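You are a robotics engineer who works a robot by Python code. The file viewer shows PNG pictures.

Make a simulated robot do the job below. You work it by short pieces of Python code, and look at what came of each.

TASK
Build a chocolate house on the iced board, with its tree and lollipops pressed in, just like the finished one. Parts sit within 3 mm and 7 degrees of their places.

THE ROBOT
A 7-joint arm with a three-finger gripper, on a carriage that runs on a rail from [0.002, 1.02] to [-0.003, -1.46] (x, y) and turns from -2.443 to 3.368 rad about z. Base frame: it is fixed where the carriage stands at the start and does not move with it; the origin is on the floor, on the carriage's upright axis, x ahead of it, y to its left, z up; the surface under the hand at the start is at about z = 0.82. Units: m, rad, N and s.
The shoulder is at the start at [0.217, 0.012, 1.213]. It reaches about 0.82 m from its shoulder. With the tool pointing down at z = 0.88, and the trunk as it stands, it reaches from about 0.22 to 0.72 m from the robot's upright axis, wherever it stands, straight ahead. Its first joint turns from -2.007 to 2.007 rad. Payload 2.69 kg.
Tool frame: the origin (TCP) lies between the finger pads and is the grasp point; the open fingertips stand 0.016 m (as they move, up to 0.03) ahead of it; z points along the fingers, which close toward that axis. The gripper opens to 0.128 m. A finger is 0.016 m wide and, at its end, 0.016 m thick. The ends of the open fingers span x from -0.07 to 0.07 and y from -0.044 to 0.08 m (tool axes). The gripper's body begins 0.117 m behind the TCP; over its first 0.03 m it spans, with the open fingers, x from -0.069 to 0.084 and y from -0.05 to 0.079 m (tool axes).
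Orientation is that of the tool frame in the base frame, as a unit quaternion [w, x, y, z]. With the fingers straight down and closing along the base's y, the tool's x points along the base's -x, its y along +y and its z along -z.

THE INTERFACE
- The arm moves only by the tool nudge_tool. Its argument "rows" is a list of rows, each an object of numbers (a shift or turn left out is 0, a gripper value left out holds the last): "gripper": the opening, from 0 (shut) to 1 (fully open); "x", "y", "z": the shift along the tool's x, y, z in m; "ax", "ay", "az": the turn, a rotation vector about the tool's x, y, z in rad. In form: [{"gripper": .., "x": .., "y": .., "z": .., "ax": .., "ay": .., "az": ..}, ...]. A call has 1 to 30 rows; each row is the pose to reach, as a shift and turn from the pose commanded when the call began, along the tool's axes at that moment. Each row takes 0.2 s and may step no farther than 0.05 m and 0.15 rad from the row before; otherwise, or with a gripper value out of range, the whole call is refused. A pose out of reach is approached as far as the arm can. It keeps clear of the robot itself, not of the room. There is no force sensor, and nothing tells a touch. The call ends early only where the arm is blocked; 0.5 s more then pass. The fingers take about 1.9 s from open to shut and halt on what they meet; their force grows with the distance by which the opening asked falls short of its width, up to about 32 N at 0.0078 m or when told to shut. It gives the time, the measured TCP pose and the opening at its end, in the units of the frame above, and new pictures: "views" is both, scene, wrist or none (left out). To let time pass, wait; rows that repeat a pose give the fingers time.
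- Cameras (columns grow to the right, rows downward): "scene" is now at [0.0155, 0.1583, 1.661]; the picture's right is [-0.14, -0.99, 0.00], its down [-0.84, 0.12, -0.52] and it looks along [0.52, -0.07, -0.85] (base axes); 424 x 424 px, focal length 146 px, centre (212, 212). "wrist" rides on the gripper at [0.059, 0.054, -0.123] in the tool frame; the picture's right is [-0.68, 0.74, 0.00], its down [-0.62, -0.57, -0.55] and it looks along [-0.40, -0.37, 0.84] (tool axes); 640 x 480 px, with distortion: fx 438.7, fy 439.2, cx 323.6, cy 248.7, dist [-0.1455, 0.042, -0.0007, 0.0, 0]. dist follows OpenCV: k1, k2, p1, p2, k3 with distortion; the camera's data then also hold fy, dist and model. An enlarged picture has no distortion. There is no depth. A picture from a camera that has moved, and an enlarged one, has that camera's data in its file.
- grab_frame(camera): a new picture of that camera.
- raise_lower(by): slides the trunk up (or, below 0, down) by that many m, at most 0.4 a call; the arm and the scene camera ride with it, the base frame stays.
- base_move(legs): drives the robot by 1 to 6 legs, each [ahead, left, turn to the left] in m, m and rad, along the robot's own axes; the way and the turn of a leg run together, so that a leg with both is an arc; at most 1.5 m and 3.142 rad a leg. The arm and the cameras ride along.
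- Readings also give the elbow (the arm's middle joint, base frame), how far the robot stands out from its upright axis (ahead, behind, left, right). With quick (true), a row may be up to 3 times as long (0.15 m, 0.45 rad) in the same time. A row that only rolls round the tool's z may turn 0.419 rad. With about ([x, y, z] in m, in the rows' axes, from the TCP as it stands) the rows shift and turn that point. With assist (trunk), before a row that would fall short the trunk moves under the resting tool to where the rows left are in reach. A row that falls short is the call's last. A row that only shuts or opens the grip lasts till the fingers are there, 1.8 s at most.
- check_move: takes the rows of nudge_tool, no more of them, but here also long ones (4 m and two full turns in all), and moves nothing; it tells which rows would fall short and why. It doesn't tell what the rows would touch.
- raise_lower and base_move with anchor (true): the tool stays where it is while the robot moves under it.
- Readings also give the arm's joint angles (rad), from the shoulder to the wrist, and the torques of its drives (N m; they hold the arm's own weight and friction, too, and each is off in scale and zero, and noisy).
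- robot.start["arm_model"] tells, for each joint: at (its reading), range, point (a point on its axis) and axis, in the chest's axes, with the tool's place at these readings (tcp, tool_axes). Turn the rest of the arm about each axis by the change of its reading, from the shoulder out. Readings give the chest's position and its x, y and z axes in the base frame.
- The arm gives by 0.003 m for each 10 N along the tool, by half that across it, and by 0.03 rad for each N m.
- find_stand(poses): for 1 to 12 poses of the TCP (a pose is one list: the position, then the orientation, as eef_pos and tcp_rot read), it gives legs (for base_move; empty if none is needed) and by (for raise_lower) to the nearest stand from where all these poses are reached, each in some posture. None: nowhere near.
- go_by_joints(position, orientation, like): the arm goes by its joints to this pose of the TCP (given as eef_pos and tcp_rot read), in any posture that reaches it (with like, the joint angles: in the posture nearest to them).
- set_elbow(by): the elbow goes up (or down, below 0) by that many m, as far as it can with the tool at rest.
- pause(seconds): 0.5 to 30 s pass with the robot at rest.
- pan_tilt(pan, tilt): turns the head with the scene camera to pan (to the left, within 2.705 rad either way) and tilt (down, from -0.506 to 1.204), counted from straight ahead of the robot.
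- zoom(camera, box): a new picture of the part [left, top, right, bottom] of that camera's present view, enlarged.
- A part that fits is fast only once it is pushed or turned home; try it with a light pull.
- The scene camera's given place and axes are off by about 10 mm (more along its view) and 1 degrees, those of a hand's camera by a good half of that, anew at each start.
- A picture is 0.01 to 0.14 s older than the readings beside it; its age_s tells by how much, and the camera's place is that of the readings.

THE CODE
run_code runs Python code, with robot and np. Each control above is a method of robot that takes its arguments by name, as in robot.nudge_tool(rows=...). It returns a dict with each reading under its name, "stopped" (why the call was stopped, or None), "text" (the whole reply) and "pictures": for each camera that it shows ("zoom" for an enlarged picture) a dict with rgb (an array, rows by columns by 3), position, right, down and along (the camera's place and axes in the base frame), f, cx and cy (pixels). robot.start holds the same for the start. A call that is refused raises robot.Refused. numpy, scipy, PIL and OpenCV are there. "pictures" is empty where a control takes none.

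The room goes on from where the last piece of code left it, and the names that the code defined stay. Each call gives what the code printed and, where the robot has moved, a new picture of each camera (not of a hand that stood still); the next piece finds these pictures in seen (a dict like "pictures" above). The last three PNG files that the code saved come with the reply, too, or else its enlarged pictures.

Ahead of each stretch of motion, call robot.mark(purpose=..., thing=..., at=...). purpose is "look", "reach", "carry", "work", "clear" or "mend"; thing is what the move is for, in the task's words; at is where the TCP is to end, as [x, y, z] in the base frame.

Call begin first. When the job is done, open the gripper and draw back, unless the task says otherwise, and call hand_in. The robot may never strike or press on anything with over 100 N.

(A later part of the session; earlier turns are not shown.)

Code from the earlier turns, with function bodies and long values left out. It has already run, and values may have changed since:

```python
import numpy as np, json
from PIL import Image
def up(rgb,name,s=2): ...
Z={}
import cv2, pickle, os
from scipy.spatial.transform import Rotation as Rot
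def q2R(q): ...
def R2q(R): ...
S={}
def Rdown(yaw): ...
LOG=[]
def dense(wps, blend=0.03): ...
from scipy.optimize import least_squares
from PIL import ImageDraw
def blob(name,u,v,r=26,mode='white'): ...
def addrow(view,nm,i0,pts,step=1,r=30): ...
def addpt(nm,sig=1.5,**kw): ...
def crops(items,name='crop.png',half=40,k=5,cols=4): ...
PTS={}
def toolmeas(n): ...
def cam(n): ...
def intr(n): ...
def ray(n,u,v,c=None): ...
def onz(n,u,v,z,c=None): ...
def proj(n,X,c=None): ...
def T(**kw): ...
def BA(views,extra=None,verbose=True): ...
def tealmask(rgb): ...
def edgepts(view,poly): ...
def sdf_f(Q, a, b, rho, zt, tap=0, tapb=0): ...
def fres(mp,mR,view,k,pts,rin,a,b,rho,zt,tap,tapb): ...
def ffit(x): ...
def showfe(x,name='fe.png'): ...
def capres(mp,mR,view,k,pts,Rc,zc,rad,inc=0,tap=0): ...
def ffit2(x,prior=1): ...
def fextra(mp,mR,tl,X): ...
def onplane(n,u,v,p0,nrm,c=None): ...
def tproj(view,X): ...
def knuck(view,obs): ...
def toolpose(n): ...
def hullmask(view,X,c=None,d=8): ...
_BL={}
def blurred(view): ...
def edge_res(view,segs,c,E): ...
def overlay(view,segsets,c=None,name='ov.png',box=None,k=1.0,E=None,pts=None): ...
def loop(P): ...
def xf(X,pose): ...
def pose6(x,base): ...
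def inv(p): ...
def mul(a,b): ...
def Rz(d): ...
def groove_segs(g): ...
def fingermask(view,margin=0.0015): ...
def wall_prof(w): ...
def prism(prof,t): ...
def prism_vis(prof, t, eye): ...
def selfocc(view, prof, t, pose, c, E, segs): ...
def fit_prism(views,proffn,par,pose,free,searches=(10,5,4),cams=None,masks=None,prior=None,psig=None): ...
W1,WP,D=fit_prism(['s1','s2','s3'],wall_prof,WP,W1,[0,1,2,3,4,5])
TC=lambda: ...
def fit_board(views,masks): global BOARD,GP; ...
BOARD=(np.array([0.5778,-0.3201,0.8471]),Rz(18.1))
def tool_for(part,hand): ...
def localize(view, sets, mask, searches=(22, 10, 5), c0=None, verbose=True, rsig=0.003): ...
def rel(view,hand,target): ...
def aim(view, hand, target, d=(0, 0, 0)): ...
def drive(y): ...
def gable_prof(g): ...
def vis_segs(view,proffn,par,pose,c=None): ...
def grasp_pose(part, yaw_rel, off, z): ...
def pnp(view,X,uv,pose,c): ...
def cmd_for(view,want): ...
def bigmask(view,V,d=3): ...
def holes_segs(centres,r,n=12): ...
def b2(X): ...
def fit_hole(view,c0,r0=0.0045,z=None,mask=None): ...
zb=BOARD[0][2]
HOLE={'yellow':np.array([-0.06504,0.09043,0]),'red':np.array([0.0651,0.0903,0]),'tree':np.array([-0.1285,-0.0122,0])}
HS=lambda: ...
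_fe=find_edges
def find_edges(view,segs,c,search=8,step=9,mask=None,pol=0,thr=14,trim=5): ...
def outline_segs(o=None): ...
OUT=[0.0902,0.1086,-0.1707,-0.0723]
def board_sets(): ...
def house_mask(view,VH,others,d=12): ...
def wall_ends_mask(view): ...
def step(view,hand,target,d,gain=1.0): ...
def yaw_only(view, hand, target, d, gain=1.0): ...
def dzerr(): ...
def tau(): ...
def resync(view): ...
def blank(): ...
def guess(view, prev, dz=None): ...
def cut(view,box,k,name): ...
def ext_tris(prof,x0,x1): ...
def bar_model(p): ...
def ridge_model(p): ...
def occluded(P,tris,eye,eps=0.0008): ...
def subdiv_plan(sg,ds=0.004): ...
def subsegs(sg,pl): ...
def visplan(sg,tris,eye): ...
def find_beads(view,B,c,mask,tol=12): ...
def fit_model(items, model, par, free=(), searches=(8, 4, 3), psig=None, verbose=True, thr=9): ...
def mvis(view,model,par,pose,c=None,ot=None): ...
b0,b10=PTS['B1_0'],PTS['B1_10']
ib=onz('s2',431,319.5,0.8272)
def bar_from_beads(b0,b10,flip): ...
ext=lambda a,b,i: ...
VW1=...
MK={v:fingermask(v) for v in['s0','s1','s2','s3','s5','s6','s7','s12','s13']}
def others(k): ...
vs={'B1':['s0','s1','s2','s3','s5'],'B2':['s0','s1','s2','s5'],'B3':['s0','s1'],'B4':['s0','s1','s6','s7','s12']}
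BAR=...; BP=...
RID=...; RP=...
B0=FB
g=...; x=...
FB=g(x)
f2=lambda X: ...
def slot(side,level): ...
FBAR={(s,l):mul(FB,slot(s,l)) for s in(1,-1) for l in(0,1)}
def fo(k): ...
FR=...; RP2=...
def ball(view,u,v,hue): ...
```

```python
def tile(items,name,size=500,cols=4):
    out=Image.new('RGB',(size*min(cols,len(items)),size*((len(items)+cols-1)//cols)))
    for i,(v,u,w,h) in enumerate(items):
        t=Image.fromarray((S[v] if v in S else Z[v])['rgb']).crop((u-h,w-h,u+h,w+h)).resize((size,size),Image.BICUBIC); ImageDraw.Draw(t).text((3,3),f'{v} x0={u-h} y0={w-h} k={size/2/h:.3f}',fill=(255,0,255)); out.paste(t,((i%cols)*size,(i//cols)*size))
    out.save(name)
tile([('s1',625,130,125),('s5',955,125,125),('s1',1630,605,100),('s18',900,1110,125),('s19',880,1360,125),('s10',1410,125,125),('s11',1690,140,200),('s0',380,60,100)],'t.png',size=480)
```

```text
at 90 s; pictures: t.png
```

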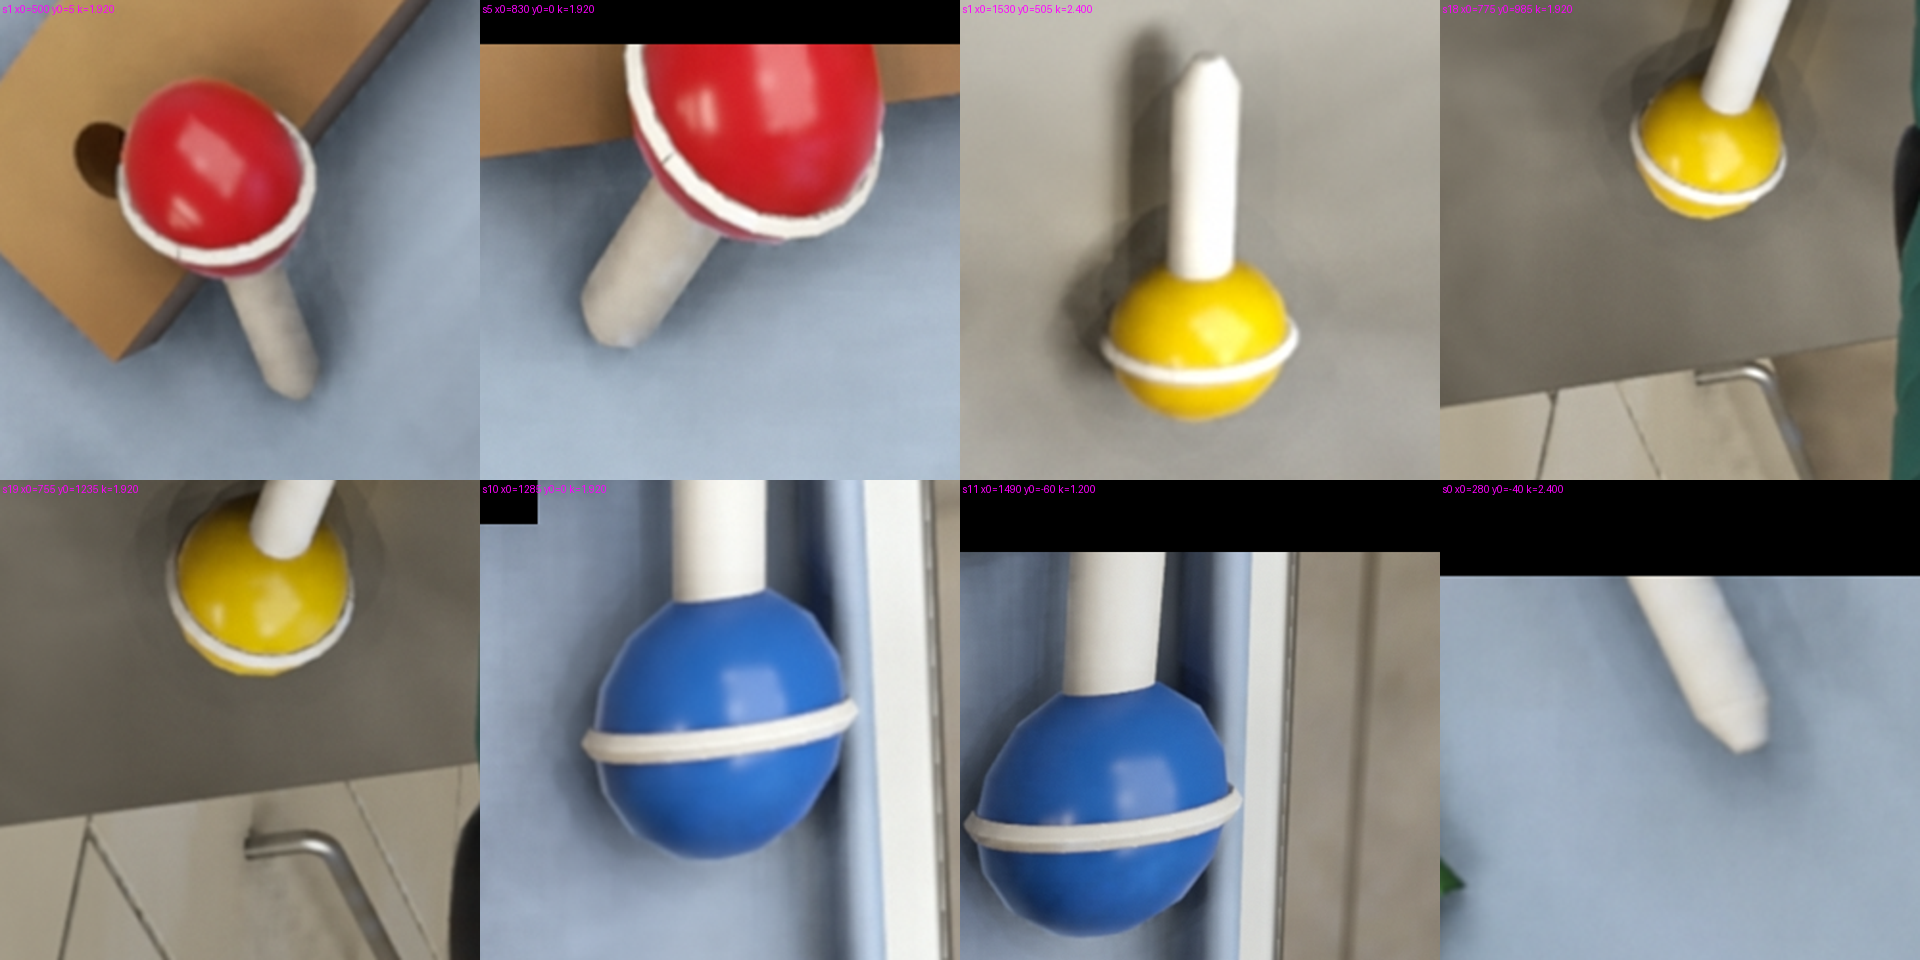

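```python
def unit(v): v=np.asarray(v,float); return v/np.linalg.norm(v)
def frame(a):
    a=unit(a); e1=unit(np.cross(a,[0.3,0.5,0.81])); return e1,np.cross(a,e1)
def gens(c,a,s0,r0,s1,r1,eye):
    # the two outline generators of a frustum about axis a through c
    w=eye-c; h=w@a; wp=w-h*a; D=np.linalg.norm(wp); e1=wp/D; e2=np.cross(a,e1)
    rh=r0+(r1-r0)*(h-s0)/(s1-s0); cs=np.clip(rh/D,-0.999,0.999); sn=np.sqrt(1-cs*cs); out=[]
    for sg in(1,-1):
        n=cs*e1+sg*sn*e2; out.append((c+a*s0+n*r0,c+a*s1+n*r1))
    return out
def circ(c,a,r,eye=None,n=24,a0=0,a1=360):
    if eye is None: e1,e2=frame(a)
    else: w=eye-c; e1=unit(w-(w@a)*a); e2=np.cross(a,e1)
    t=np.radians(np.linspace(a0,a1,n+1)); r=r/np.cos((t[1]-t[0])/2)**0.66
    P=c+r*(np.cos(t)[:,None]*e1+np.sin(t)[:,None]*e2); return list(np.stack([P[:-1],P[1:]],1))
def ball_sil(c,r,eye,n=28):
    w=eye-c; D=np.linalg.norm(w); return circ(c+w*(r/D)**2,w/D,r*np.sqrt(1-(r/D)**2),None,n)
LP=np.array([0.011,0.004,0.040,0.045,0.0018,0.0122])
def lolli_segs(c,a,p,eye):
    rb,rs,Ls,Lt,rt,rr=p
    return np.array(ball_sil(c,rb,eye)+gens(c,a,0.012,rs,Ls,rs,eye)+gens(c,a,Ls,rs,Lt,rt,eye)+circ(c+a*Lt,a,rt,eye,2,*((-50,50) if (eye-c-a*Lt)@a<0 else (130,230)))+circ(c+a*Ls,a,rs,eye,3,-60,60))
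def lolli_keep(c,a,p,eye,sg):
    mid=sg.mean(1); keep=np.ones(len(sg),bool); v=unit(c-eye); n=28
    ap=a-(a@v)*v; sin=np.linalg.norm(ap); q=mid[:n]-c
    keep[:n]&=np.abs(q@a)>0.0035+0.004*(1-sin)
    keep[:n]&=~((q@ap>0)&(np.abs(q@unit(np.cross(v,a)))<p[1]+0.002))
    # the shoulder's arc is outline only when the taper hides behind it
    hide=(a@unit(c+a*p[2]-eye))>0.88
    keep[-3:]=hide; keep[n+2:-3]=not hide
    return keep
def fit_lolli(c,a,views,p=None,free=(),searches=(12,6,3),zc=None,slope=None,verbose=True,thr=12,asig=0.2):
    p0=np.array(LP if p is None else p); free=list(free); c0=np.array(c,float); a0=unit(a); e1,e2=frame(a0); x=np.zeros(5+len(free))
    def get(x):
        q=p0.copy(); q[free]+=x[5:]; return c0+x[:3],unit(a0+e1*x[3]*25+e2*x[4]*25),q
    for sr in searches:
        c,a,q=get(x); D=[]
        for v,(cm,m) in views.items():
            sg=lolli_segs(c,a,q,cm[0]); k=np.nonzero(lolli_keep(c,a,q,cm[0],sg))[0]
            E=_fe(v,sg[k],cm,sr,4,m,0,thr,1)
            if len(E):
                cu=proj(v,c,cm); rpx=intr(v)[0]*(q[5]+0.0008)/((c-cm[0])@cm[1][:,2])*np.linalg.norm(c-cm[0])/((c-cm[0])@cm[1][:,2])
                E=E[(k[E[:,0].astype(int)]<28)|(np.linalg.norm(E[:,1:]-cu,axis=1)>rpx)]
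            D.append((v,cm,k,E))
        def res(x):
            c,a,q=get(x); r=[edge_res(v,lolli_segs(c,a,q,cm[0])[k],cm,E) for v,cm,k,E in D if len(E)]
            r.append(np.r_[x[:3]/0.005,x[3:5]*25/asig,x[5:]/0.002])
            if zc is not None: r.append([np.clip((c[2]-zc)/0.0003,-1e3,1e3)/3]*9)
            if slope is not None: r.append([(a[2]-slope)/0.01/3]*9)
            return np.concatenate(r)
        sol=least_squares(res,x,loss='cauchy',f_scale=2.5 if sr>6 else 1.2,x_scale=0.001); x=sol.x
    c,a,q=get(x); sd=np.sqrt(np.diag(np.linalg.inv(sol.jac.T@sol.jac)))
    if verbose: print('n',len(sol.fun),'med',np.median(np.abs(sol.fun)).round(2),'c',c,'a',a,'az',np.degrees(np.arctan2(a[1],a[0])).round(1),'el',np.degrees(np.arcsin(a[2])).round(1),'sd',np.round(sd[:5]*1e3,2),('par '+str(np.round(q*1e3,2))) if free else '')
    return c,a,q,D
def show_lolli(c,a,q,D,name,size=420,h=None):
    out=Image.new('RGB',(size*len(D),size))
    for i,(v,cm,k,E) in enumerate(D):
        sg=lolli_segs(c,a,q,cm[0])[k]; uv=proj(v,sg,cm).reshape(-1,2); m=(uv.min(0)+uv.max(0))/2; hh=(uv.max(0)-uv.min(0)).max()/2+25
        overlay(v,[sg],cm,name='/tmp/_t.png',box=tuple(int(t) for t in(m[0]-hh,m[1]-hh,m[0]+hh,m[1]+hh)),k=size/2/hh,E=E); out.paste(Image.open('/tmp/_t.png'),(i*size,0))
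    out.save(name)
VV=lambda *vs:{v:(cam(v),(MK[v] if v in MK else fingermask(v)) if v in S else None) for v in vs}
LOL={}
c,a,LP,D=fit_lolli([0.4704,0.282,0.858],[0.0192,-0.0202,-0.0254],VV('s1','s2','s3','s5'),free=[0,1,2,3]); LOL['red']=(c,a); show_lolli(c,a,LP,D,'l1.png')
y=T(s1=(1629,646),s18=(888,1072),s19=(881,1290),s10=(957,1267)); print(y)
c,a,q,D=fit_lolli(y[0],[-0.78,0.58,-0.19],VV('s1','s10','s18','s19'),free=[0,1,2,3,4]); LOL['yellow']=(c,a); show_lolli(c,a,q,D,'l2.png')
b=T(s10=(1410,126),s11=(1672,140)); print(b)
c,a,_,D=fit_lolli(onz('s10',1410,126,0.839),[-0.98,0.15,-0.15],VV('s10','s11')); LOL['blue']=(c,a); show_lolli(c,a,LP,D,'l3.png')
```

```text
n 151 med 0.35 c [0.4701 0.2828 0.8573] a [ 0.5    -0.5419 -0.6755] az -47.3 el -42.5 sd [0.08 0.19 0.49 0.24 0.35] par [ 9.99  3.98 36.61 40.46  1.8  12.2 ]
(array([0.7856, 0.3876, 0.8383]), array([1.19, 5.6 , 1.95, 2.74]))
n 186 med 0.88 c [0.7841 0.3904 0.8382] a [-0.718   0.582  -0.3818] az 141.0 el -22.4 sd [0.34 0.12 0.35 1.25 0.93] par [ 9.35  4.01 29.38 30.18  2.47 12.2 ]
(array([0.493 , 0.5504, 0.868 ]), array([3.96, 3.96]))
n 128 med 0.31 c [0.5021 0.5545 0.8397] a [-0.9906  0.1056 -0.0865] az 173.9 el -5.0 sd [0.15 0.16 0.56 1.25 0.96]
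at 90 s; pictures: l2.png, _t.png, l3.png
```

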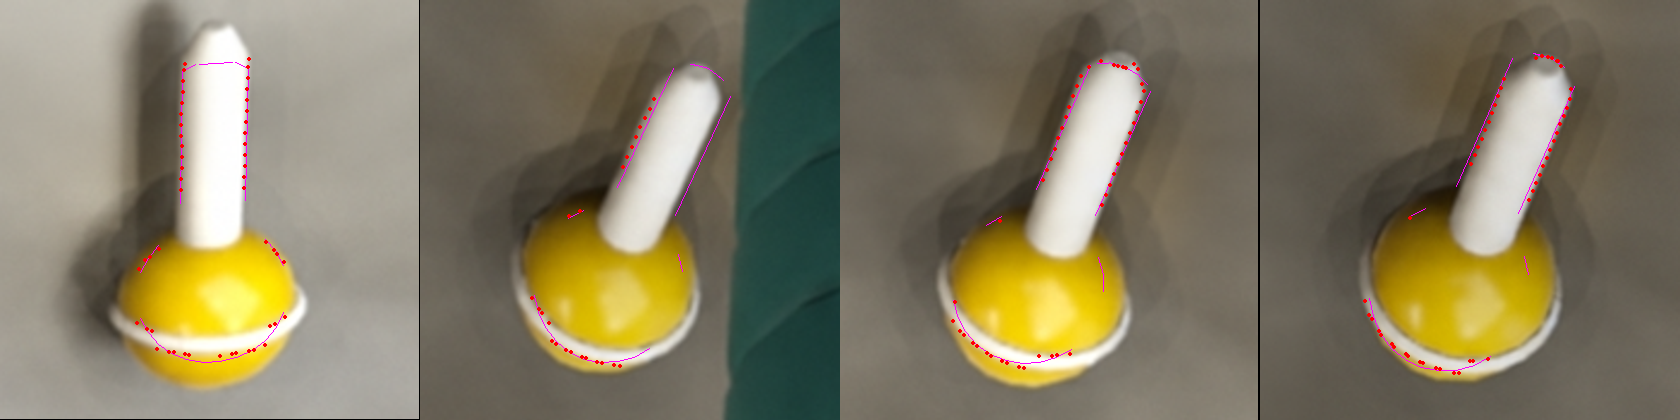

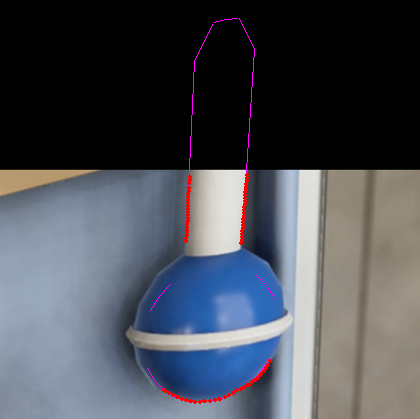

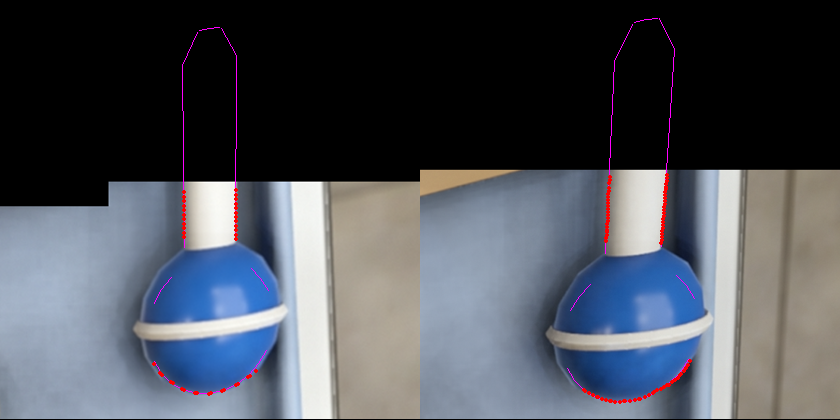

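```python
def chroma_img(view):
    key=view+'_c'
    rgb=(S[view] if view in S else Z[view])['rgb'].astype(np.float32); ch=(rgb.max(2)-rgb.min(2))/(rgb.max(2)+25)*200
    _BL[key]=np.repeat(cv2.GaussianBlur(ch,(0,0),1.0)[...,None],3,2)
    src=S[view] if view in S else Z[view]; Z[key]={k:src[k] for k in('f','cx','cy','rgb')}
    return key
def ring_mask(view,c,a,q,cm,shape):
    m=np.zeros(shape,np.uint8); f=intr(view)[0]; d=(c-cm[0])@cm[1][:,2]; k=f/d*np.linalg.norm(c-cm[0])/d
    sg=np.array(circ(c,a,q[0]+0.0003,cm[0],36,-115,115)) if abs(a@unit(c-cm[0]))<0.9 else np.array(circ(c,a,q[0]+0.0003,cm[0],36))
    for u,w in proj(view,sg,cm).astype(int): cv2.line(m,tuple(u),tuple(w),1,int(k*0.0036)+2)
    return m
def fit_lolli(c,a,views,p=None,free=(),searches=(10,5,3),zc=None,slope=None,verbose=True,thr=12,asig=0.2,csig=0.005):
    p0=np.array(LP if p is None else p); free=list(free); c0=np.array(c,float); a0=unit(a); e1,e2=frame(a0); x=np.zeros(5+len(free))
    def get(x):
        q=p0.copy(); q[free]+=x[5:]; return c0+x[:3],unit(a0+e1*x[3]*25+e2*x[4]*25),q
    for sr in searches:
        c,a,q=get(x); D=[]
        for v,(cm,m) in views.items():
            shape=(S[v] if v in S else Z[v])['rgb'].shape[:2]; m=np.zeros(shape,np.uint8) if m is None else m
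            sg=lolli_segs(c,a,q,cm[0]); vv=unit(c-cm[0]); kp=np.ones(len(sg),bool); mid=sg.mean(1)[:28]-c
            kp[:28]=~((mid@(a-(a@vv)*vv)>0)&(np.abs(mid@unit(np.cross(vv,a)))<q[1]+0.002))
            hide=(a@unit(c+a*q[2]-cm[0]))>0.88; kp[-3:]=hide; kp[30:-3]=not hide
            k=np.nonzero(kp)[0]; kb=k[k<28]; ks=k[k>=28]; rm=ring_mask(v,c,a,q,cm,shape)
            Eb=_fe(chroma_img(v),sg[kb],cm,sr,4,m|rm,0,25,0.5)
            bm=np.zeros(shape,np.uint8); cv2.fillConvexPoly(bm,proj(v,np.array(ball_sil(c,q[5]+0.0008,cm[0]))[:,0],cm).astype(np.int32),1)
            Es=_fe(v,sg[ks],cm,sr,4,m|bm,0,thr,0.5); Es[:,0]+=len(kb)
            D.append((v,cm,k,np.r_[Eb,Es]))
        def res(x):
            c,a,q=get(x); r=[edge_res(v,lolli_segs(c,a,q,cm[0])[k],cm,E) for v,cm,k,E in D if len(E)]
            r.append(np.r_[x[:3]/csig,x[3:5]*25/asig,x[5:]/0.002])
            if zc is not None: r.append([(c[2]-zc)/0.001]*30)
            if slope is not None: r.append([(a[2]-slope)/0.04]*30)
            return np.concatenate(r)
        sol=least_squares(res,x,loss='cauchy',f_scale=3 if sr>6 else 1.3,x_scale=0.001); x=sol.x
    c,a,q=get(x); sd=np.sqrt(np.diag(np.linalg.inv(sol.jac.T@sol.jac)))
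    if verbose: print('n',len(sol.fun),'med',np.median(np.abs(sol.fun)).round(2),'c',c,'a',a,'az',np.degrees(np.arctan2(a[1],a[0])).round(1),'el',np.degrees(np.arcsin(a[2])).round(1),'sd',np.round(sd[:5]*1e3,2),('par '+str(np.round(q*1e3,2))) if free else '')
    return c,a,q,D
def show_lolli(c,a,q,D,name,size=420):
    out=Image.new('RGB',(size*len(D),size))
    for i,(v,cm,k,E) in enumerate(D):
        sg=lolli_segs(c,a,q,cm[0])[k]; uv=proj(v,sg,cm).reshape(-1,2); m=(uv.min(0)+uv.max(0))/2; hh=(uv.max(0)-uv.min(0)).max()/2+25
        out.paste(ovim(v,[sg],cm,box=tuple(int(t) for t in(m[0]-hh,m[1]-hh,m[0]+hh,m[1]+hh)),k=size/2/hh,E=E),(i*size,0))
    out.save(name)
import io
def ovim(view,segsets,c=None,**kw):
    b=io.BytesIO(); b.name='x.png'; overlay(view,segsets,c,name=b,**kw); b.seek(0); return Image.open(b)
LP=np.array([0.011,0.004,0.040,0.044,0.0018,0.0122])
y,e=T(s1=(1630,647),s18=(903,1061),s19=(892,1286)); print(y,e)
c,a,q,D=fit_lolli(onz('s1',1630,647,0.8342),[-0.78,0.6,-0.17],VV('s1','s10','s18','s19'),free=[0,1,2,3,4]); LOL['yellow']=(c,a); show_lolli(c,a,q,D,'l2.png'); LP=q
c,a,q,D=fit_lolli([0.4701,0.2825,0.858],[0.5,-0.54,-0.6755],VV('s1','s2','s3','s5'),free=[0,1,2,3]); LOL['red']=(c,a); show_lolli(c,a,q,D,'l1.png')
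c,a,q,D=fit_lolli([0.5015,0.5545,0.8392],[-0.98,0.105,-0.15],VV('s10','s11'),free=[0]); LOL['blue']=(c,a); show_lolli(c,a,q,D,'l3.png')
```

```text
[0.7889 0.3882 0.834 ] [0.61 2.53 2.01]
n 175 med 0.59 c [0.7902 0.389  0.832 ] a [-0.8369  0.5408 -0.0846] az 147.1 el -4.9 sd [0.22 0.12 0.23 0.71 0.57] par [10.71  3.98 39.12 43.92  1.63 12.2 ]
n 194 med 0.33 c [0.4711 0.2817 0.8568] a [ 0.4884 -0.5324 -0.6914] az -47.5 el -43.7 sd [0.1  0.15 0.32 0.14 0.22] par [11.27  3.98 35.37 39.51  1.63 12.2 ]
n 170 med 0.37 c [0.5012 0.5548 0.8386] a [-0.996   0.0872 -0.0201] az 175.0 el -1.2 sd [0.07 0.11 0.39 0.99 0.8 ] par [11.04  3.98 39.12 43.92  1.63 12.2 ]
at 90 s; pictures: l2.png, l1.png, l3.png
```

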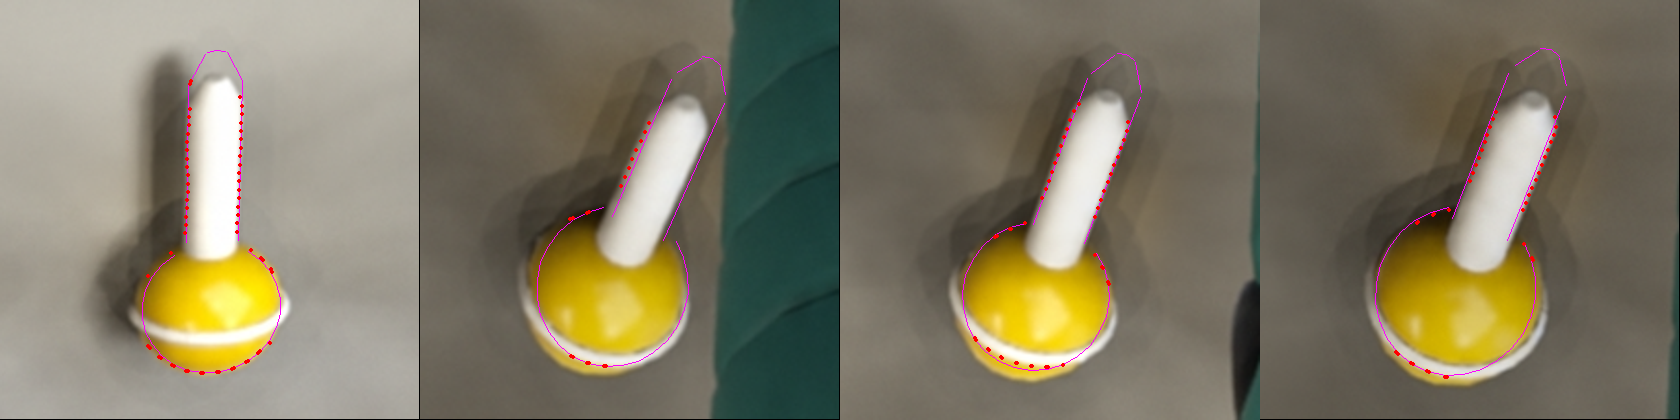

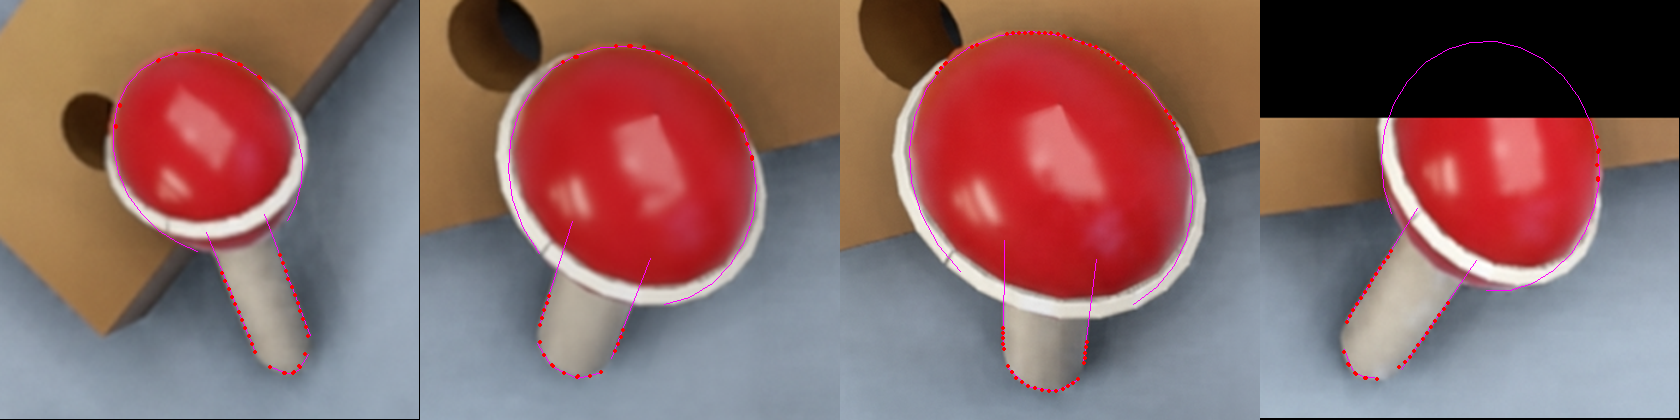

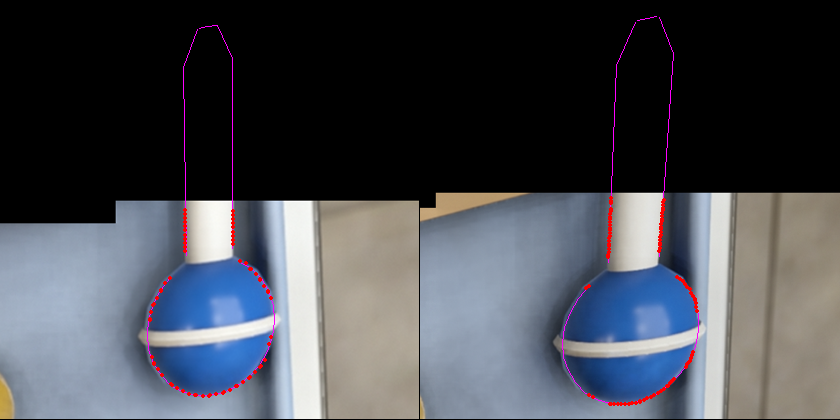

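```python
LP=np.array([0.0111,0.004,0.0355,0.0397,0.0018,0.0123])
for nm,vs in dict(yellow=('s0','s1','s5'),blue=('s0','s1','s5'),orange=('s0','s1','s5'),red=('s1','s2')).items():
    q=LP.copy(); q[2]=0.028; q[3]=0.0285; q[4]=0.00399
    c,a,q,D=fit_lolli(xf(HOLE[nm]+[0,0,0.0335],FB),[0,0,-1],VV(*vs),p=q,searches=(5,3),asig=0.01,verbose=False); print(nm,f2(c))
    if nm=='yellow': show_lolli(c,a,q,D,'l1.png')
c,a,q,D=fit_lolli([0.7895,0.3888,0.834],[-0.82,0.56,-0.05],VV('s1'),zc=0.8342,searches=(6,3)); show_lolli(c,a,q,D,'l2.png'); LOL['yellow']=(c,a)
AM=robot.start['arm_model']; AQ=np.array(AM['at']); APT=np.array(AM['point']); AAX=np.array(AM['axis']); ARG=np.array(AM['range']); AAX/=np.linalg.norm(AAX,axis=1)[:,None]
AT=(np.array(AM['tcp']),np.array(AM['tool_axes']).T)
def fk(q,chest):
    R=np.eye(3); p=np.zeros(3); J=[]
    for i in range(7):
        J.append((R@APT[i]+p+chest,R@AAX[i]))
        Ri=Rot.from_rotvec(AAX[i]*(q[i]-AQ[i])).as_matrix(); p=p+R@(APT[i]-Ri@APT[i]); R=R@Ri
    return R@AT[0]+p+chest,R@AT[1],J
def ik(p,R,q0,chest,it=60):
    q=np.array(q0,float)
    for _ in range(it):
        pp,RR,J=fk(q,chest); e=np.r_[p-pp,0.3*Rot.from_matrix(R@RR.T).as_rotvec()]
        if np.abs(e).max()<2e-5: break
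        Jm=np.array([np.r_[np.cross(a,pp-o),0.3*a] for o,a in J]).T
        dq=Jm.T@np.linalg.solve(Jm@Jm.T+2e-5*np.eye(6),e); dq*=min(1,0.25/np.abs(dq).max()); q=np.clip(q+dq,ARG[:,0],ARG[:,1])
    return q,np.abs(e).max()
for l,_,_ in LOG[::12]:
    pp,RR,J=fk(np.array(l['joint angles']),np.array(l['chest position'])); print(np.round((pp-l['eef_pos'])*1e3,1),np.round(np.degrees(Rot.from_matrix(RR@q2R(l['tcp_rot']).T).as_rotvec()),2))
print(ARG)
# scene-camera look at the loose small parts on the near side of the tray
r=robot.zoom(camera='scene',box=[125,205,195,260]); Z['sc33']=r['pictures']['zoom']; up(Z['sc33']['rgb'],'t.png')
```

```text
yellow [-65.    90.77  33.66]
blue [-108.04   78.68   33.26]
orange [-151.37   66.52   33.51]
red [64.95 90.8  33.66]
n 100 med 0.16 c [0.7882 0.3889 0.8342] a [-0.8518  0.5233  0.0235] az 148.4 el 1.3 sd [0.16 0.09 0.18 0.43 0.32] 
[-1.4 -0.8 -0. ] [ 0.03  0.09 -0.09]
[ 0.7 -1.7  0.1] [ 0.03 -0.11 -0.31]
[ 1.9 -3.7 -0.7] [ 0.12 -0.03 -0.32]
[ 1.8 -5.1  0.3] [ 0.02 -0.25 -0.64]
[[-1.9548  1.9548]
 [-2.3562  2.3562]
 [-0.3142  2.7053]
 [ 0.0349  2.5656]
 [-2.8623  2.8623]
 [-2.8623  2.8623]
 [-3.002   3.002 ]]
at 90 s; pictures: l1.png, l2.png, t.png
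```

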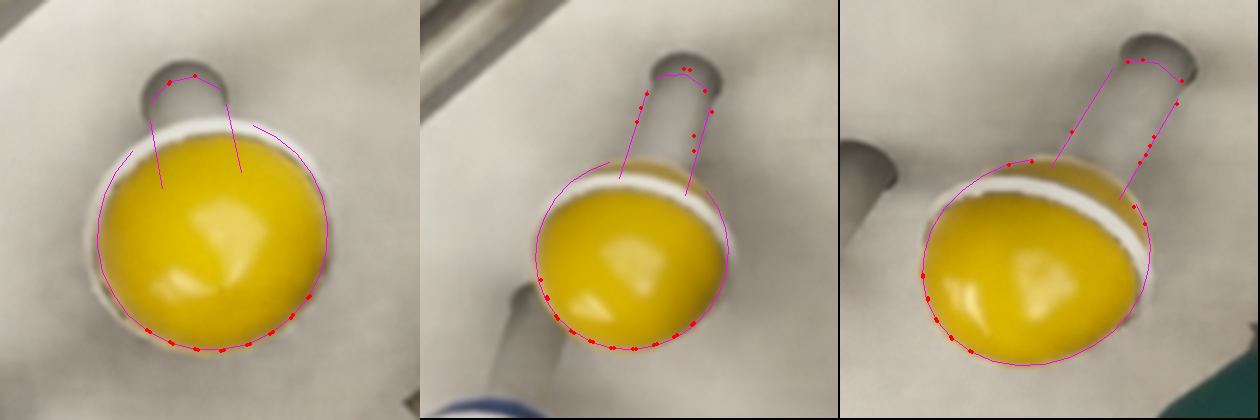

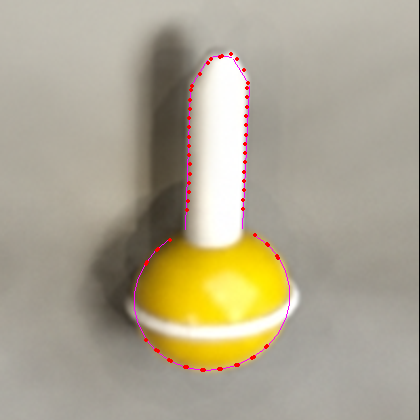

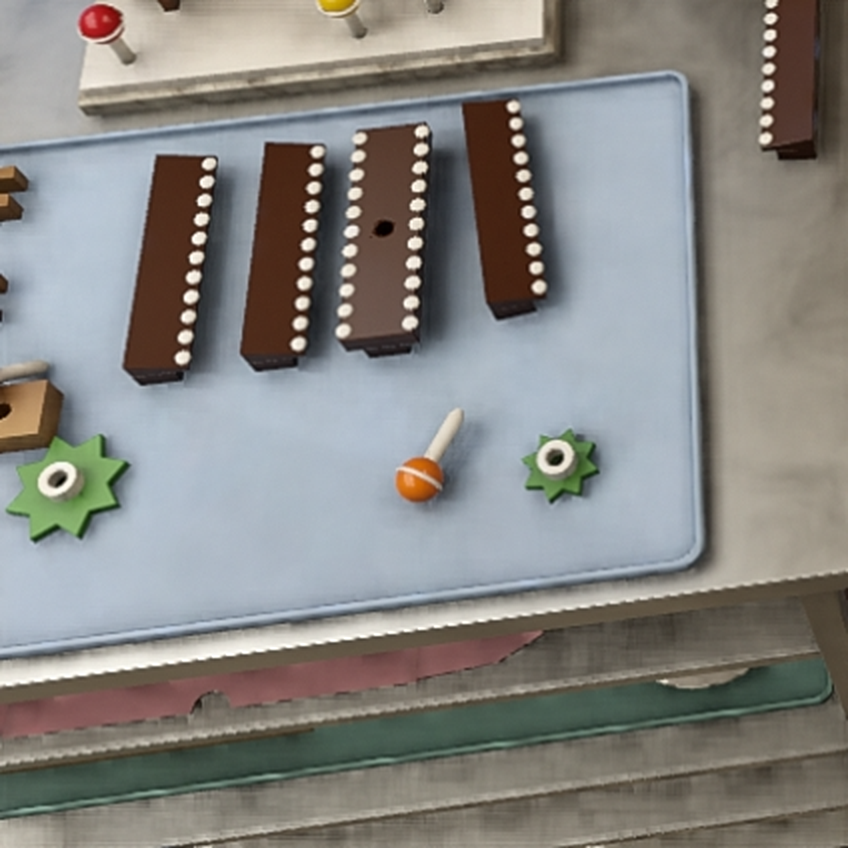

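```python
def ring_pts(view,c,a,q,cm,m,sr):
    img=_BL[chroma_img(view)][...,0] if view+'_c' not in _BL else _BL[view+'_c'][...,0]
    sg=np.array(circ(c,a,q[0]+0.0007,cm[0],14,-65,65)); uv=proj(view,sg,cm); out=[]
    d=(c-cm[0])@cm[1][:,2]; wpx=intr(view)[0]*0.0011/d; ss=np.arange(-sr-3*wpx,sr+3*wpx,0.5)
    for i,(u,w) in enumerate(uv):
        p=(u+w)/2; t=unit(w-u); n=np.array([-t[1],t[0]])
        if not(20<p[0]<img.shape[1]-20 and 20<p[1]<img.shape[0]-20) or m[int(p[1]),int(p[0])]: continue
        Q=p+ss[:,None]*n; pr=cv2.remap(img,Q[:,0].astype(np.float32)[None],Q[:,1].astype(np.float32)[None],cv2.INTER_LINEAR)[0]
        k=pr.argmin(); th=(pr[k]+min(pr[:k+1].max(),pr[k:].max()))/2
        if min(pr[:k+1].max(),pr[k:].max())<pr[k]+50: continue
        lo=k;hi=k
        while pr[lo]<th: lo-=1
        while pr[hi]<th: hi+=1
        if (ss[hi]-ss[lo])>4*wpx+3: continue
        out.append((i,*(p+n*(ss[lo]+ss[hi])/2)))
    return np.array(out).reshape(-1,3)
def fit_lolli(c,a,views,p=None,free=(),searches=(10,5,3),zc=None,slope=None,verbose=True,thr=12,asig=0.2,csig=0.005,ring=True):
    p0=np.array(LP if p is None else p); free=list(free); c0=np.array(c,float); a0=unit(a); e1,e2=frame(a0); x=np.zeros(5+len(free))
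    def get(x):
        q=p0.copy(); q[free]+=x[5:]; return c0+x[:3],unit(a0+e1*x[3]*25+e2*x[4]*25),q
    for sr in searches:
        c,a,q=get(x); D=[]
        for v,(cm,m) in views.items():
            shape=(S[v] if v in S else Z[v])['rgb'].shape[:2]; m=np.zeros(shape,np.uint8) if m is None else m
            sg=lolli_segs(c,a,q,cm[0]); vv=unit(c-cm[0]); kp=np.ones(len(sg),bool); mid=sg.mean(1)[:28]-c
            kp[:28]=~((mid@(a-(a@vv)*vv)>0)&(np.abs(mid@unit(np.cross(vv,a)))<q[1]+0.002))
            hide=(a@unit(c+a*q[2]-cm[0]))>0.88; kp[37-3:37]=hide; kp[30:34]=not hide
            k=np.nonzero(kp)[0]; kb=k[k<28]; ks=k[(k>=28)&(k<37)]; rm=ring_mask(v,c,a,q,cm,shape)
            Eb=_fe(chroma_img(v),sg[kb],cm,sr,4,m|rm,0,25,0.5)
            bm=np.zeros(shape,np.uint8); cv2.fillConvexPoly(bm,proj(v,np.array(ball_sil(c,q[5]+0.0008,cm[0]))[:,0],cm).astype(np.int32),1)
            Es=_fe(v,sg[ks],cm,sr,4,m|bm,0,thr,0.5); Es[:,0]+=len(kb)
            Er=ring_pts(v,c+a*q[6],a,q,cm,m,sr) if ring else np.zeros((0,3)); Er[:,0]+=len(kb)+len(ks)
            D.append((v,cm,k,np.r_[Eb,Es,Er]))
        def res(x):
            c,a,q=get(x); r=[edge_res(v,lolli_segs(c,a,q,cm[0])[k],cm,E) for v,cm,k,E in D if len(E)]
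            r.append(np.r_[x[:3]/csig,x[3:5]*25/asig,x[5:]/0.002])
            if zc is not None: r.append([(c[2]-zc)/0.001]*30)
            if slope is not None: r.append([(a[2]-slope)/0.04]*30)
            return np.concatenate(r)
        sol=least_squares(res,x,loss='cauchy',f_scale=3 if sr>6 else 1.3,x_scale=0.001); x=sol.x
    c,a,q=get(x); sd=np.sqrt(np.diag(np.linalg.inv(sol.jac.T@sol.jac)))
    if verbose: print('n',len(sol.fun),'med',np.median(np.abs(sol.fun)).round(2),'c',c,'a',a,'az',np.degrees(np.arctan2(a[1],a[0])).round(1),'el',np.degrees(np.arcsin(a[2])).round(1),'sd',np.round(sd[:5]*1e3,2),('par '+str(np.round(q*1e3,2))) if free else '')
    return c,a,q,D
def lolli_segs(c,a,p,eye):
    rb,rs,Ls,Lt,rt,rr,ro=p
    return np.array(ball_sil(c,rb,eye)+gens(c,a,0.012,rs,Ls,rs,eye)+gens(c,a,Ls,rs,Lt,rt,eye)+circ(c+a*Lt,a,rt,eye,2,*((-50,50) if (eye-c-a*Lt)@a<0 else (130,230)))+circ(c+a*Ls,a,rs,eye,3,-60,60)+circ(c+a*ro,a,rb+0.0007,eye,14,-65,65))
LP=np.r_[LP[:6],0]
c,a,q,D=fit_lolli(*LOL['yellow'],VV('s1'),zc=0.8342,searches=(8,4,3),free=[2,3]); show_lolli(c,a,q,D,'l2.png'); LOL['yellow']=(c,a)
c,a,q,D=fit_lolli(*LOL['blue'],VV('s10','s11'),searches=(8,4,3),free=[6]); show_lolli(c,a,q,D,'l3.png'); LOL['blue']=(c,a)
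c,a,q,D=fit_lolli(*LOL['red'],VV('s1','s2','s3','s5'),searches=(5,3),free=[2,3,6]); LOL['red']=(c,a)
c,a,q,D=fit_lolli(xf(HOLE['yellow']+[0,0,0.0335],FB),[0,0,-1],VV('s0','s1','s5'),p=np.r_[LP[:2],0.028,0.0285,0.00399,LP[5:]],searches=(5,3),asig=0.005,free=[6]); print(f2(c))
print('table edge',onz('s20',30,0,0.823),onz('s20',294,884,0.823),onz('s20',1815,1003,0.823),onz('s10',1520,0,0.823),onz('s10',1553,840,0.823))
print('tray corner',onz('s0',735,800,0.832),onz('s10',1500,730,0.832))
print('orange tip',onz('s0',406,70,0.832),'star2',onz('s0',185,105,0.8417), 'orange ball',onz('s1',-18,455,0.8388))
```

```text
n 113 med 0.15 c [0.7881 0.3889 0.8342] a [-0.8431  0.5373 -0.0215] az 147.5 el -1.2 sd [0.16 0.09 0.18 0.47 0.36] par [11.1   4.   34.71 38.97  1.8  12.3   0.  ]
n 198 med 0.4 c [0.5013 0.555  0.838 ] a [-0.9966  0.0828  0.0009] az 175.3 el 0.0 sd [0.05 0.07 0.19 0.47 0.38] par [11.1  4.  35.5 39.7  1.8 12.3  0.2]
n 216 med 0.29 c [0.4709 0.2819 0.8572] a [ 0.4865 -0.5315 -0.6934] az -47.5 el -43.9 sd [0.03 0.07 0.23 0.13 0.18] par [11.1   4.   35.81 39.74  1.8  12.3  -0.28]
n 88 med 0.25 c [0.6731 0.1043 0.8805] a [-0.0136  0.0092 -0.9999] az 146.1 el -89.1 sd [0.12 0.15 0.2  0.29 0.16] par [11.1   4.   28.   28.5   3.99 12.3  -0.17]
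[-65.    90.78  33.66]
table edge [ 0.3214 -0.2243  0.823 ] [ 0.3209 -0.4792  0.823 ] [ 0.8475 -0.4798  0.823 ] [0.4872 0.5789 0.823 ] [0.674  0.5781 0.823 ]
tray corner [ 0.6285 -0.0777  0.832 ] [0.633  0.5649 0.832 ]
orange tip [0.4262 0.0374 0.832 ] star2 [ 0.394  -0.0078  0.8417] orange ball [0.3957 0.0605 0.8388]
at 90 s; pictures: l2.png, l3.png
```

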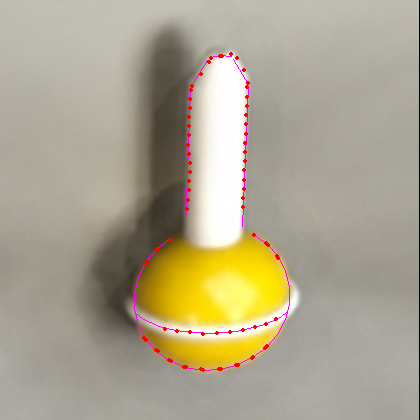

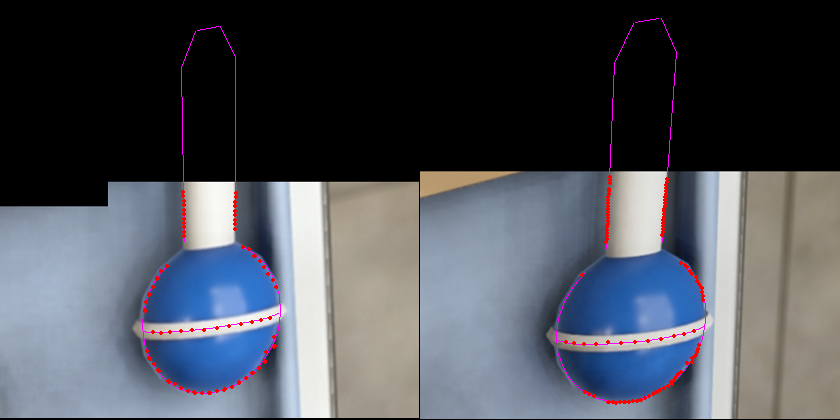

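```python
def Rlean(stick_az,alpha):
    # tool whose -y side faces the stick; alpha = angle between stick and tool z; 'pick': stick level at stick_az
    s=np.array([np.cos(np.radians(stick_az)),np.sin(np.radians(stick_az)),0]); a=np.radians(alpha)
    z=s*np.cos(a)+np.array([0,0,-1])*np.sin(a); y=-(s*np.sin(a)+np.array([0,0,1])*np.cos(a)); return np.stack([np.cross(y,z),y,z],1)
def Rplace(beta,alpha):
    b=np.array([np.cos(np.radians(beta)),np.sin(np.radians(beta)),0]); a=np.radians(alpha)
    z=-b*np.sin(a)+np.array([0,0,-1])*np.cos(a); y=-b*np.cos(a)+np.array([0,0,1])*np.sin(a); return np.stack([np.cross(y,z),y,z],1)
def track(path,q,chest):
    worst=0; Q=[]
    for p,R in path:
        q,e=ik(p,R,q,chest,it=25); worst=max(worst,e); Q.append(q)
    return q,worst,np.array(Q)
qs=np.array([0.0,-0.2,0.6,1.95,-0.15,0.65,1.7])
for nm in('yellow','orange'):
  h=xf(HOLE[nm]+[0,0,0.0335],BOARD); print(nm,h)
  for by in(-0.15,-0.05,0.05,0.15):
    ch=np.array([0,by,1.233]); st=(np.array([0.5,by+0.0,1.0]),Rdown(-110)); q0,e=ik(*st,qs,ch)
    for beta in(110,125,140,155):
        R=Rplace(beta,75); p=h-R[:,2]*0.025
        path=dense([st,(p+[0,0,0.05],R),(p,R)])[::12]+[(p,R)]
        q,e,Q=track(path,q0,ch); _,_,J=fk(q,ch)
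        print(by,beta,'err',round(e,4),'q',np.round(q,2),'elbow',np.round(J[3][0],2),'wrist',np.round(J[5][0],2))
```

```text
yellow [ 0.4882 -0.2547  0.8803]
-0.15 110 err 0.2839 q [-1.95  2.36  1.44  1.37 -1.93  1.17  3.  ] elbow [ 0.27 -0.12  1.24] wrist [ 0.37 -0.16  1.03]
-0.15 125 err 0.3551 q [-1.95  2.35  1.4   1.71 -2.63  1.27  3.  ] elbow [ 0.27 -0.12  1.25] wrist [ 0.31 -0.13  1.01]
-0.15 140 err 0.349 q [-1.95  2.36  1.3   1.98 -2.86  1.33  3.  ] elbow [ 0.26 -0.12  1.28] wrist [ 0.27 -0.12  1.04]
-0.15 155 err 0.333 q [-1.95  2.36  1.18  2.05 -2.86  1.12  3.  ] elbow [ 0.26 -0.11  1.31] wrist [ 0.27 -0.12  1.07]
-0.05 110 err 0.2424 q [-1.95  2.36  1.71  0.82 -2.04  1.19  3.  ] elbow [ 0.26 -0.01  1.16] wrist [ 0.41 -0.08  0.99]
-0.05 125 err 0.307 q [-1.95  2.36  1.57  1.42 -2.83  1.32  3.  ] elbow [ 0.27 -0.02  1.2 ] wrist [ 0.33 -0.04  0.98]
-0.05 140 err 0.3201 q [-1.95  2.36  1.39  1.71 -2.86  1.21  3.  ] elbow [ 0.27 -0.02  1.25] wrist [ 0.31 -0.03  1.02]
-0.05 155 err 0.4185 q [-1.95  2.36  2.08  0.03 -1.    1.87  1.84] elbow [0.22 0.   1.06] wrist [ 0.42 -0.08  0.97]
0.05 110 err 0.1857 q [-1.95  2.36  2.23  0.03 -1.81  0.94  3.  ] elbow [0.19 0.11 1.03] wrist [0.38 0.04 0.91]
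0.05 125 err 0.2798 q [-1.95  2.36  1.72  1.03 -2.86  1.17  3.  ] elbow [0.26 0.09 1.15] wrist [0.37 0.04 0.95]
0.05 140 err 0.3763 q [-1.95  2.36  2.16  0.03 -1.06  1.6   1.9 ] elbow [0.2  0.11 1.04] wrist [0.4  0.03 0.94]
0.05 155 err 0.0002 q [-0.99  2.32  1.59  1.56 -0.44 -1.56  2.03] elbow [ 0.21 -0.1   1.19] wrist [ 0.22 -0.13  0.96]
0.15 110 err 0.1894 q [-1.95  2.36  2.32  0.03 -1.96  0.61  3.  ] elbow [0.17 0.22 1.01] wrist [0.35 0.15 0.87]
0.15 125 err 0.2293 q [-1.95  2.36  2.32  0.03 -1.63  0.38  3.  ] elbow [0.17 0.22 1.01] wrist [0.35 0.15 0.87]
0.15 140 err 0.3072 q [-1.95  2.36  2.3   0.03 -1.26 -0.    2.75] elbow [0.18 0.22 1.02] wrist [0.35 0.15 0.88]
0.15 155 err 0.0 q [-0.57  2.06  1.63  1.3  -0.7  -1.44  2.17] elbow [ 0.21 -0.05  1.18] wrist [ 0.22 -0.13  0.96]
orange [ 0.4134 -0.3044  0.8803]
-0.15 110 err 0.3677 q [-1.95  2.36  1.41  1.69 -2.36  1.27  3.  ] elbow [ 0.27 -0.12  1.25] wrist [ 0.31 -0.14  1.01]
-0.15 125 err 0.3785 q [-1.95  2.36  1.4   2.02 -2.86  1.6   3.  ] elbow [ 0.27 -0.12  1.25] wrist [ 0.24 -0.11  1.01]
-0.15 140 err 0.3741 q [-1.95  2.36  1.22  2.24 -2.86  1.53  3.  ] elbow [ 0.26 -0.11  1.3 ] wrist [ 0.22 -0.1   1.07]
-0.15 155 err 0.3538 q [-1.95  2.36  1.08  2.34 -2.86  1.37  3.  ] elbow [ 0.25 -0.11  1.34] wrist [ 0.22 -0.1   1.1 ]
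-0.05 110 err 0.3241 q [-1.95  2.36  1.58  1.35 -2.55  1.34  3.  ] elbow [ 0.27 -0.02  1.19] wrist [ 0.34 -0.05  0.97]
-0.05 125 err 0.3424 q [-1.95  2.36  1.46  1.77 -2.86  1.51  3.  ] elbow [ 0.27 -0.02  1.23] wrist [ 0.28 -0.02  0.99]
-0.05 140 err 0.3464 q [-1.95  2.36  1.29  2.02 -2.86  1.43  3.  ] elbow [ 0.26 -0.02  1.28] wrist [ 0.26 -0.01  1.04]
-0.05 155 err 0.0009 q [-0.56  2.35  1.62  1.96 -0.74 -1.71  1.66] elbow [ 0.13 -0.25  1.19] wrist [ 0.15 -0.18  0.96]
0.05 110 err 0.2895 q [-1.95  2.36  1.78  0.92 -2.62  1.22  3.  ] elbow [0.25 0.09 1.14] wrist [0.38 0.04 0.95]
0.05 125 err 0.3192 q [-1.95  2.36  1.54  1.51 -2.86  1.36  3.  ] elbow [0.27 0.08 1.21] wrist [0.32 0.06 0.98]
0.05 140 err 0.3269 q [-1.95  2.36  1.36  1.79 -2.86  1.25  3.  ] elbow [0.27 0.08 1.26] wrist [0.3  0.07 1.02]
0.05 155 err 0.0001 q [-0.6   2.3   1.59  1.55 -0.81 -1.56  2.03] elbow [ 0.15 -0.15  1.19] wrist [ 0.15 -0.18  0.96]
0.15 110 err 0.2655 q [-1.95  2.36  2.35  0.03 -1.73  0.62  3.  ] elbow [0.17 0.22 1.01] wrist [0.34 0.15 0.86]
0.15 125 err 0.2987 q [-1.95  2.36  1.7   1.11 -2.86  1.12  3.  ] elbow [0.26 0.19 1.16] wrist [0.36 0.14 0.95]
0.15 140 err 0.0006 q [-0.72  2.27  1.64  1.29 -0.51 -1.38  2.14] elbow [ 0.19 -0.03  1.18] wrist [ 0.19 -0.12  0.96]
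0.15 155 err 0.0 q [-0.07  1.84  1.61  1.41 -0.92 -1.53  2.14] elbow [ 0.16 -0.12  1.19] wrist [ 0.15 -0.18  0.96]
at 90 s; pictures: none, as the robot has not moved
```

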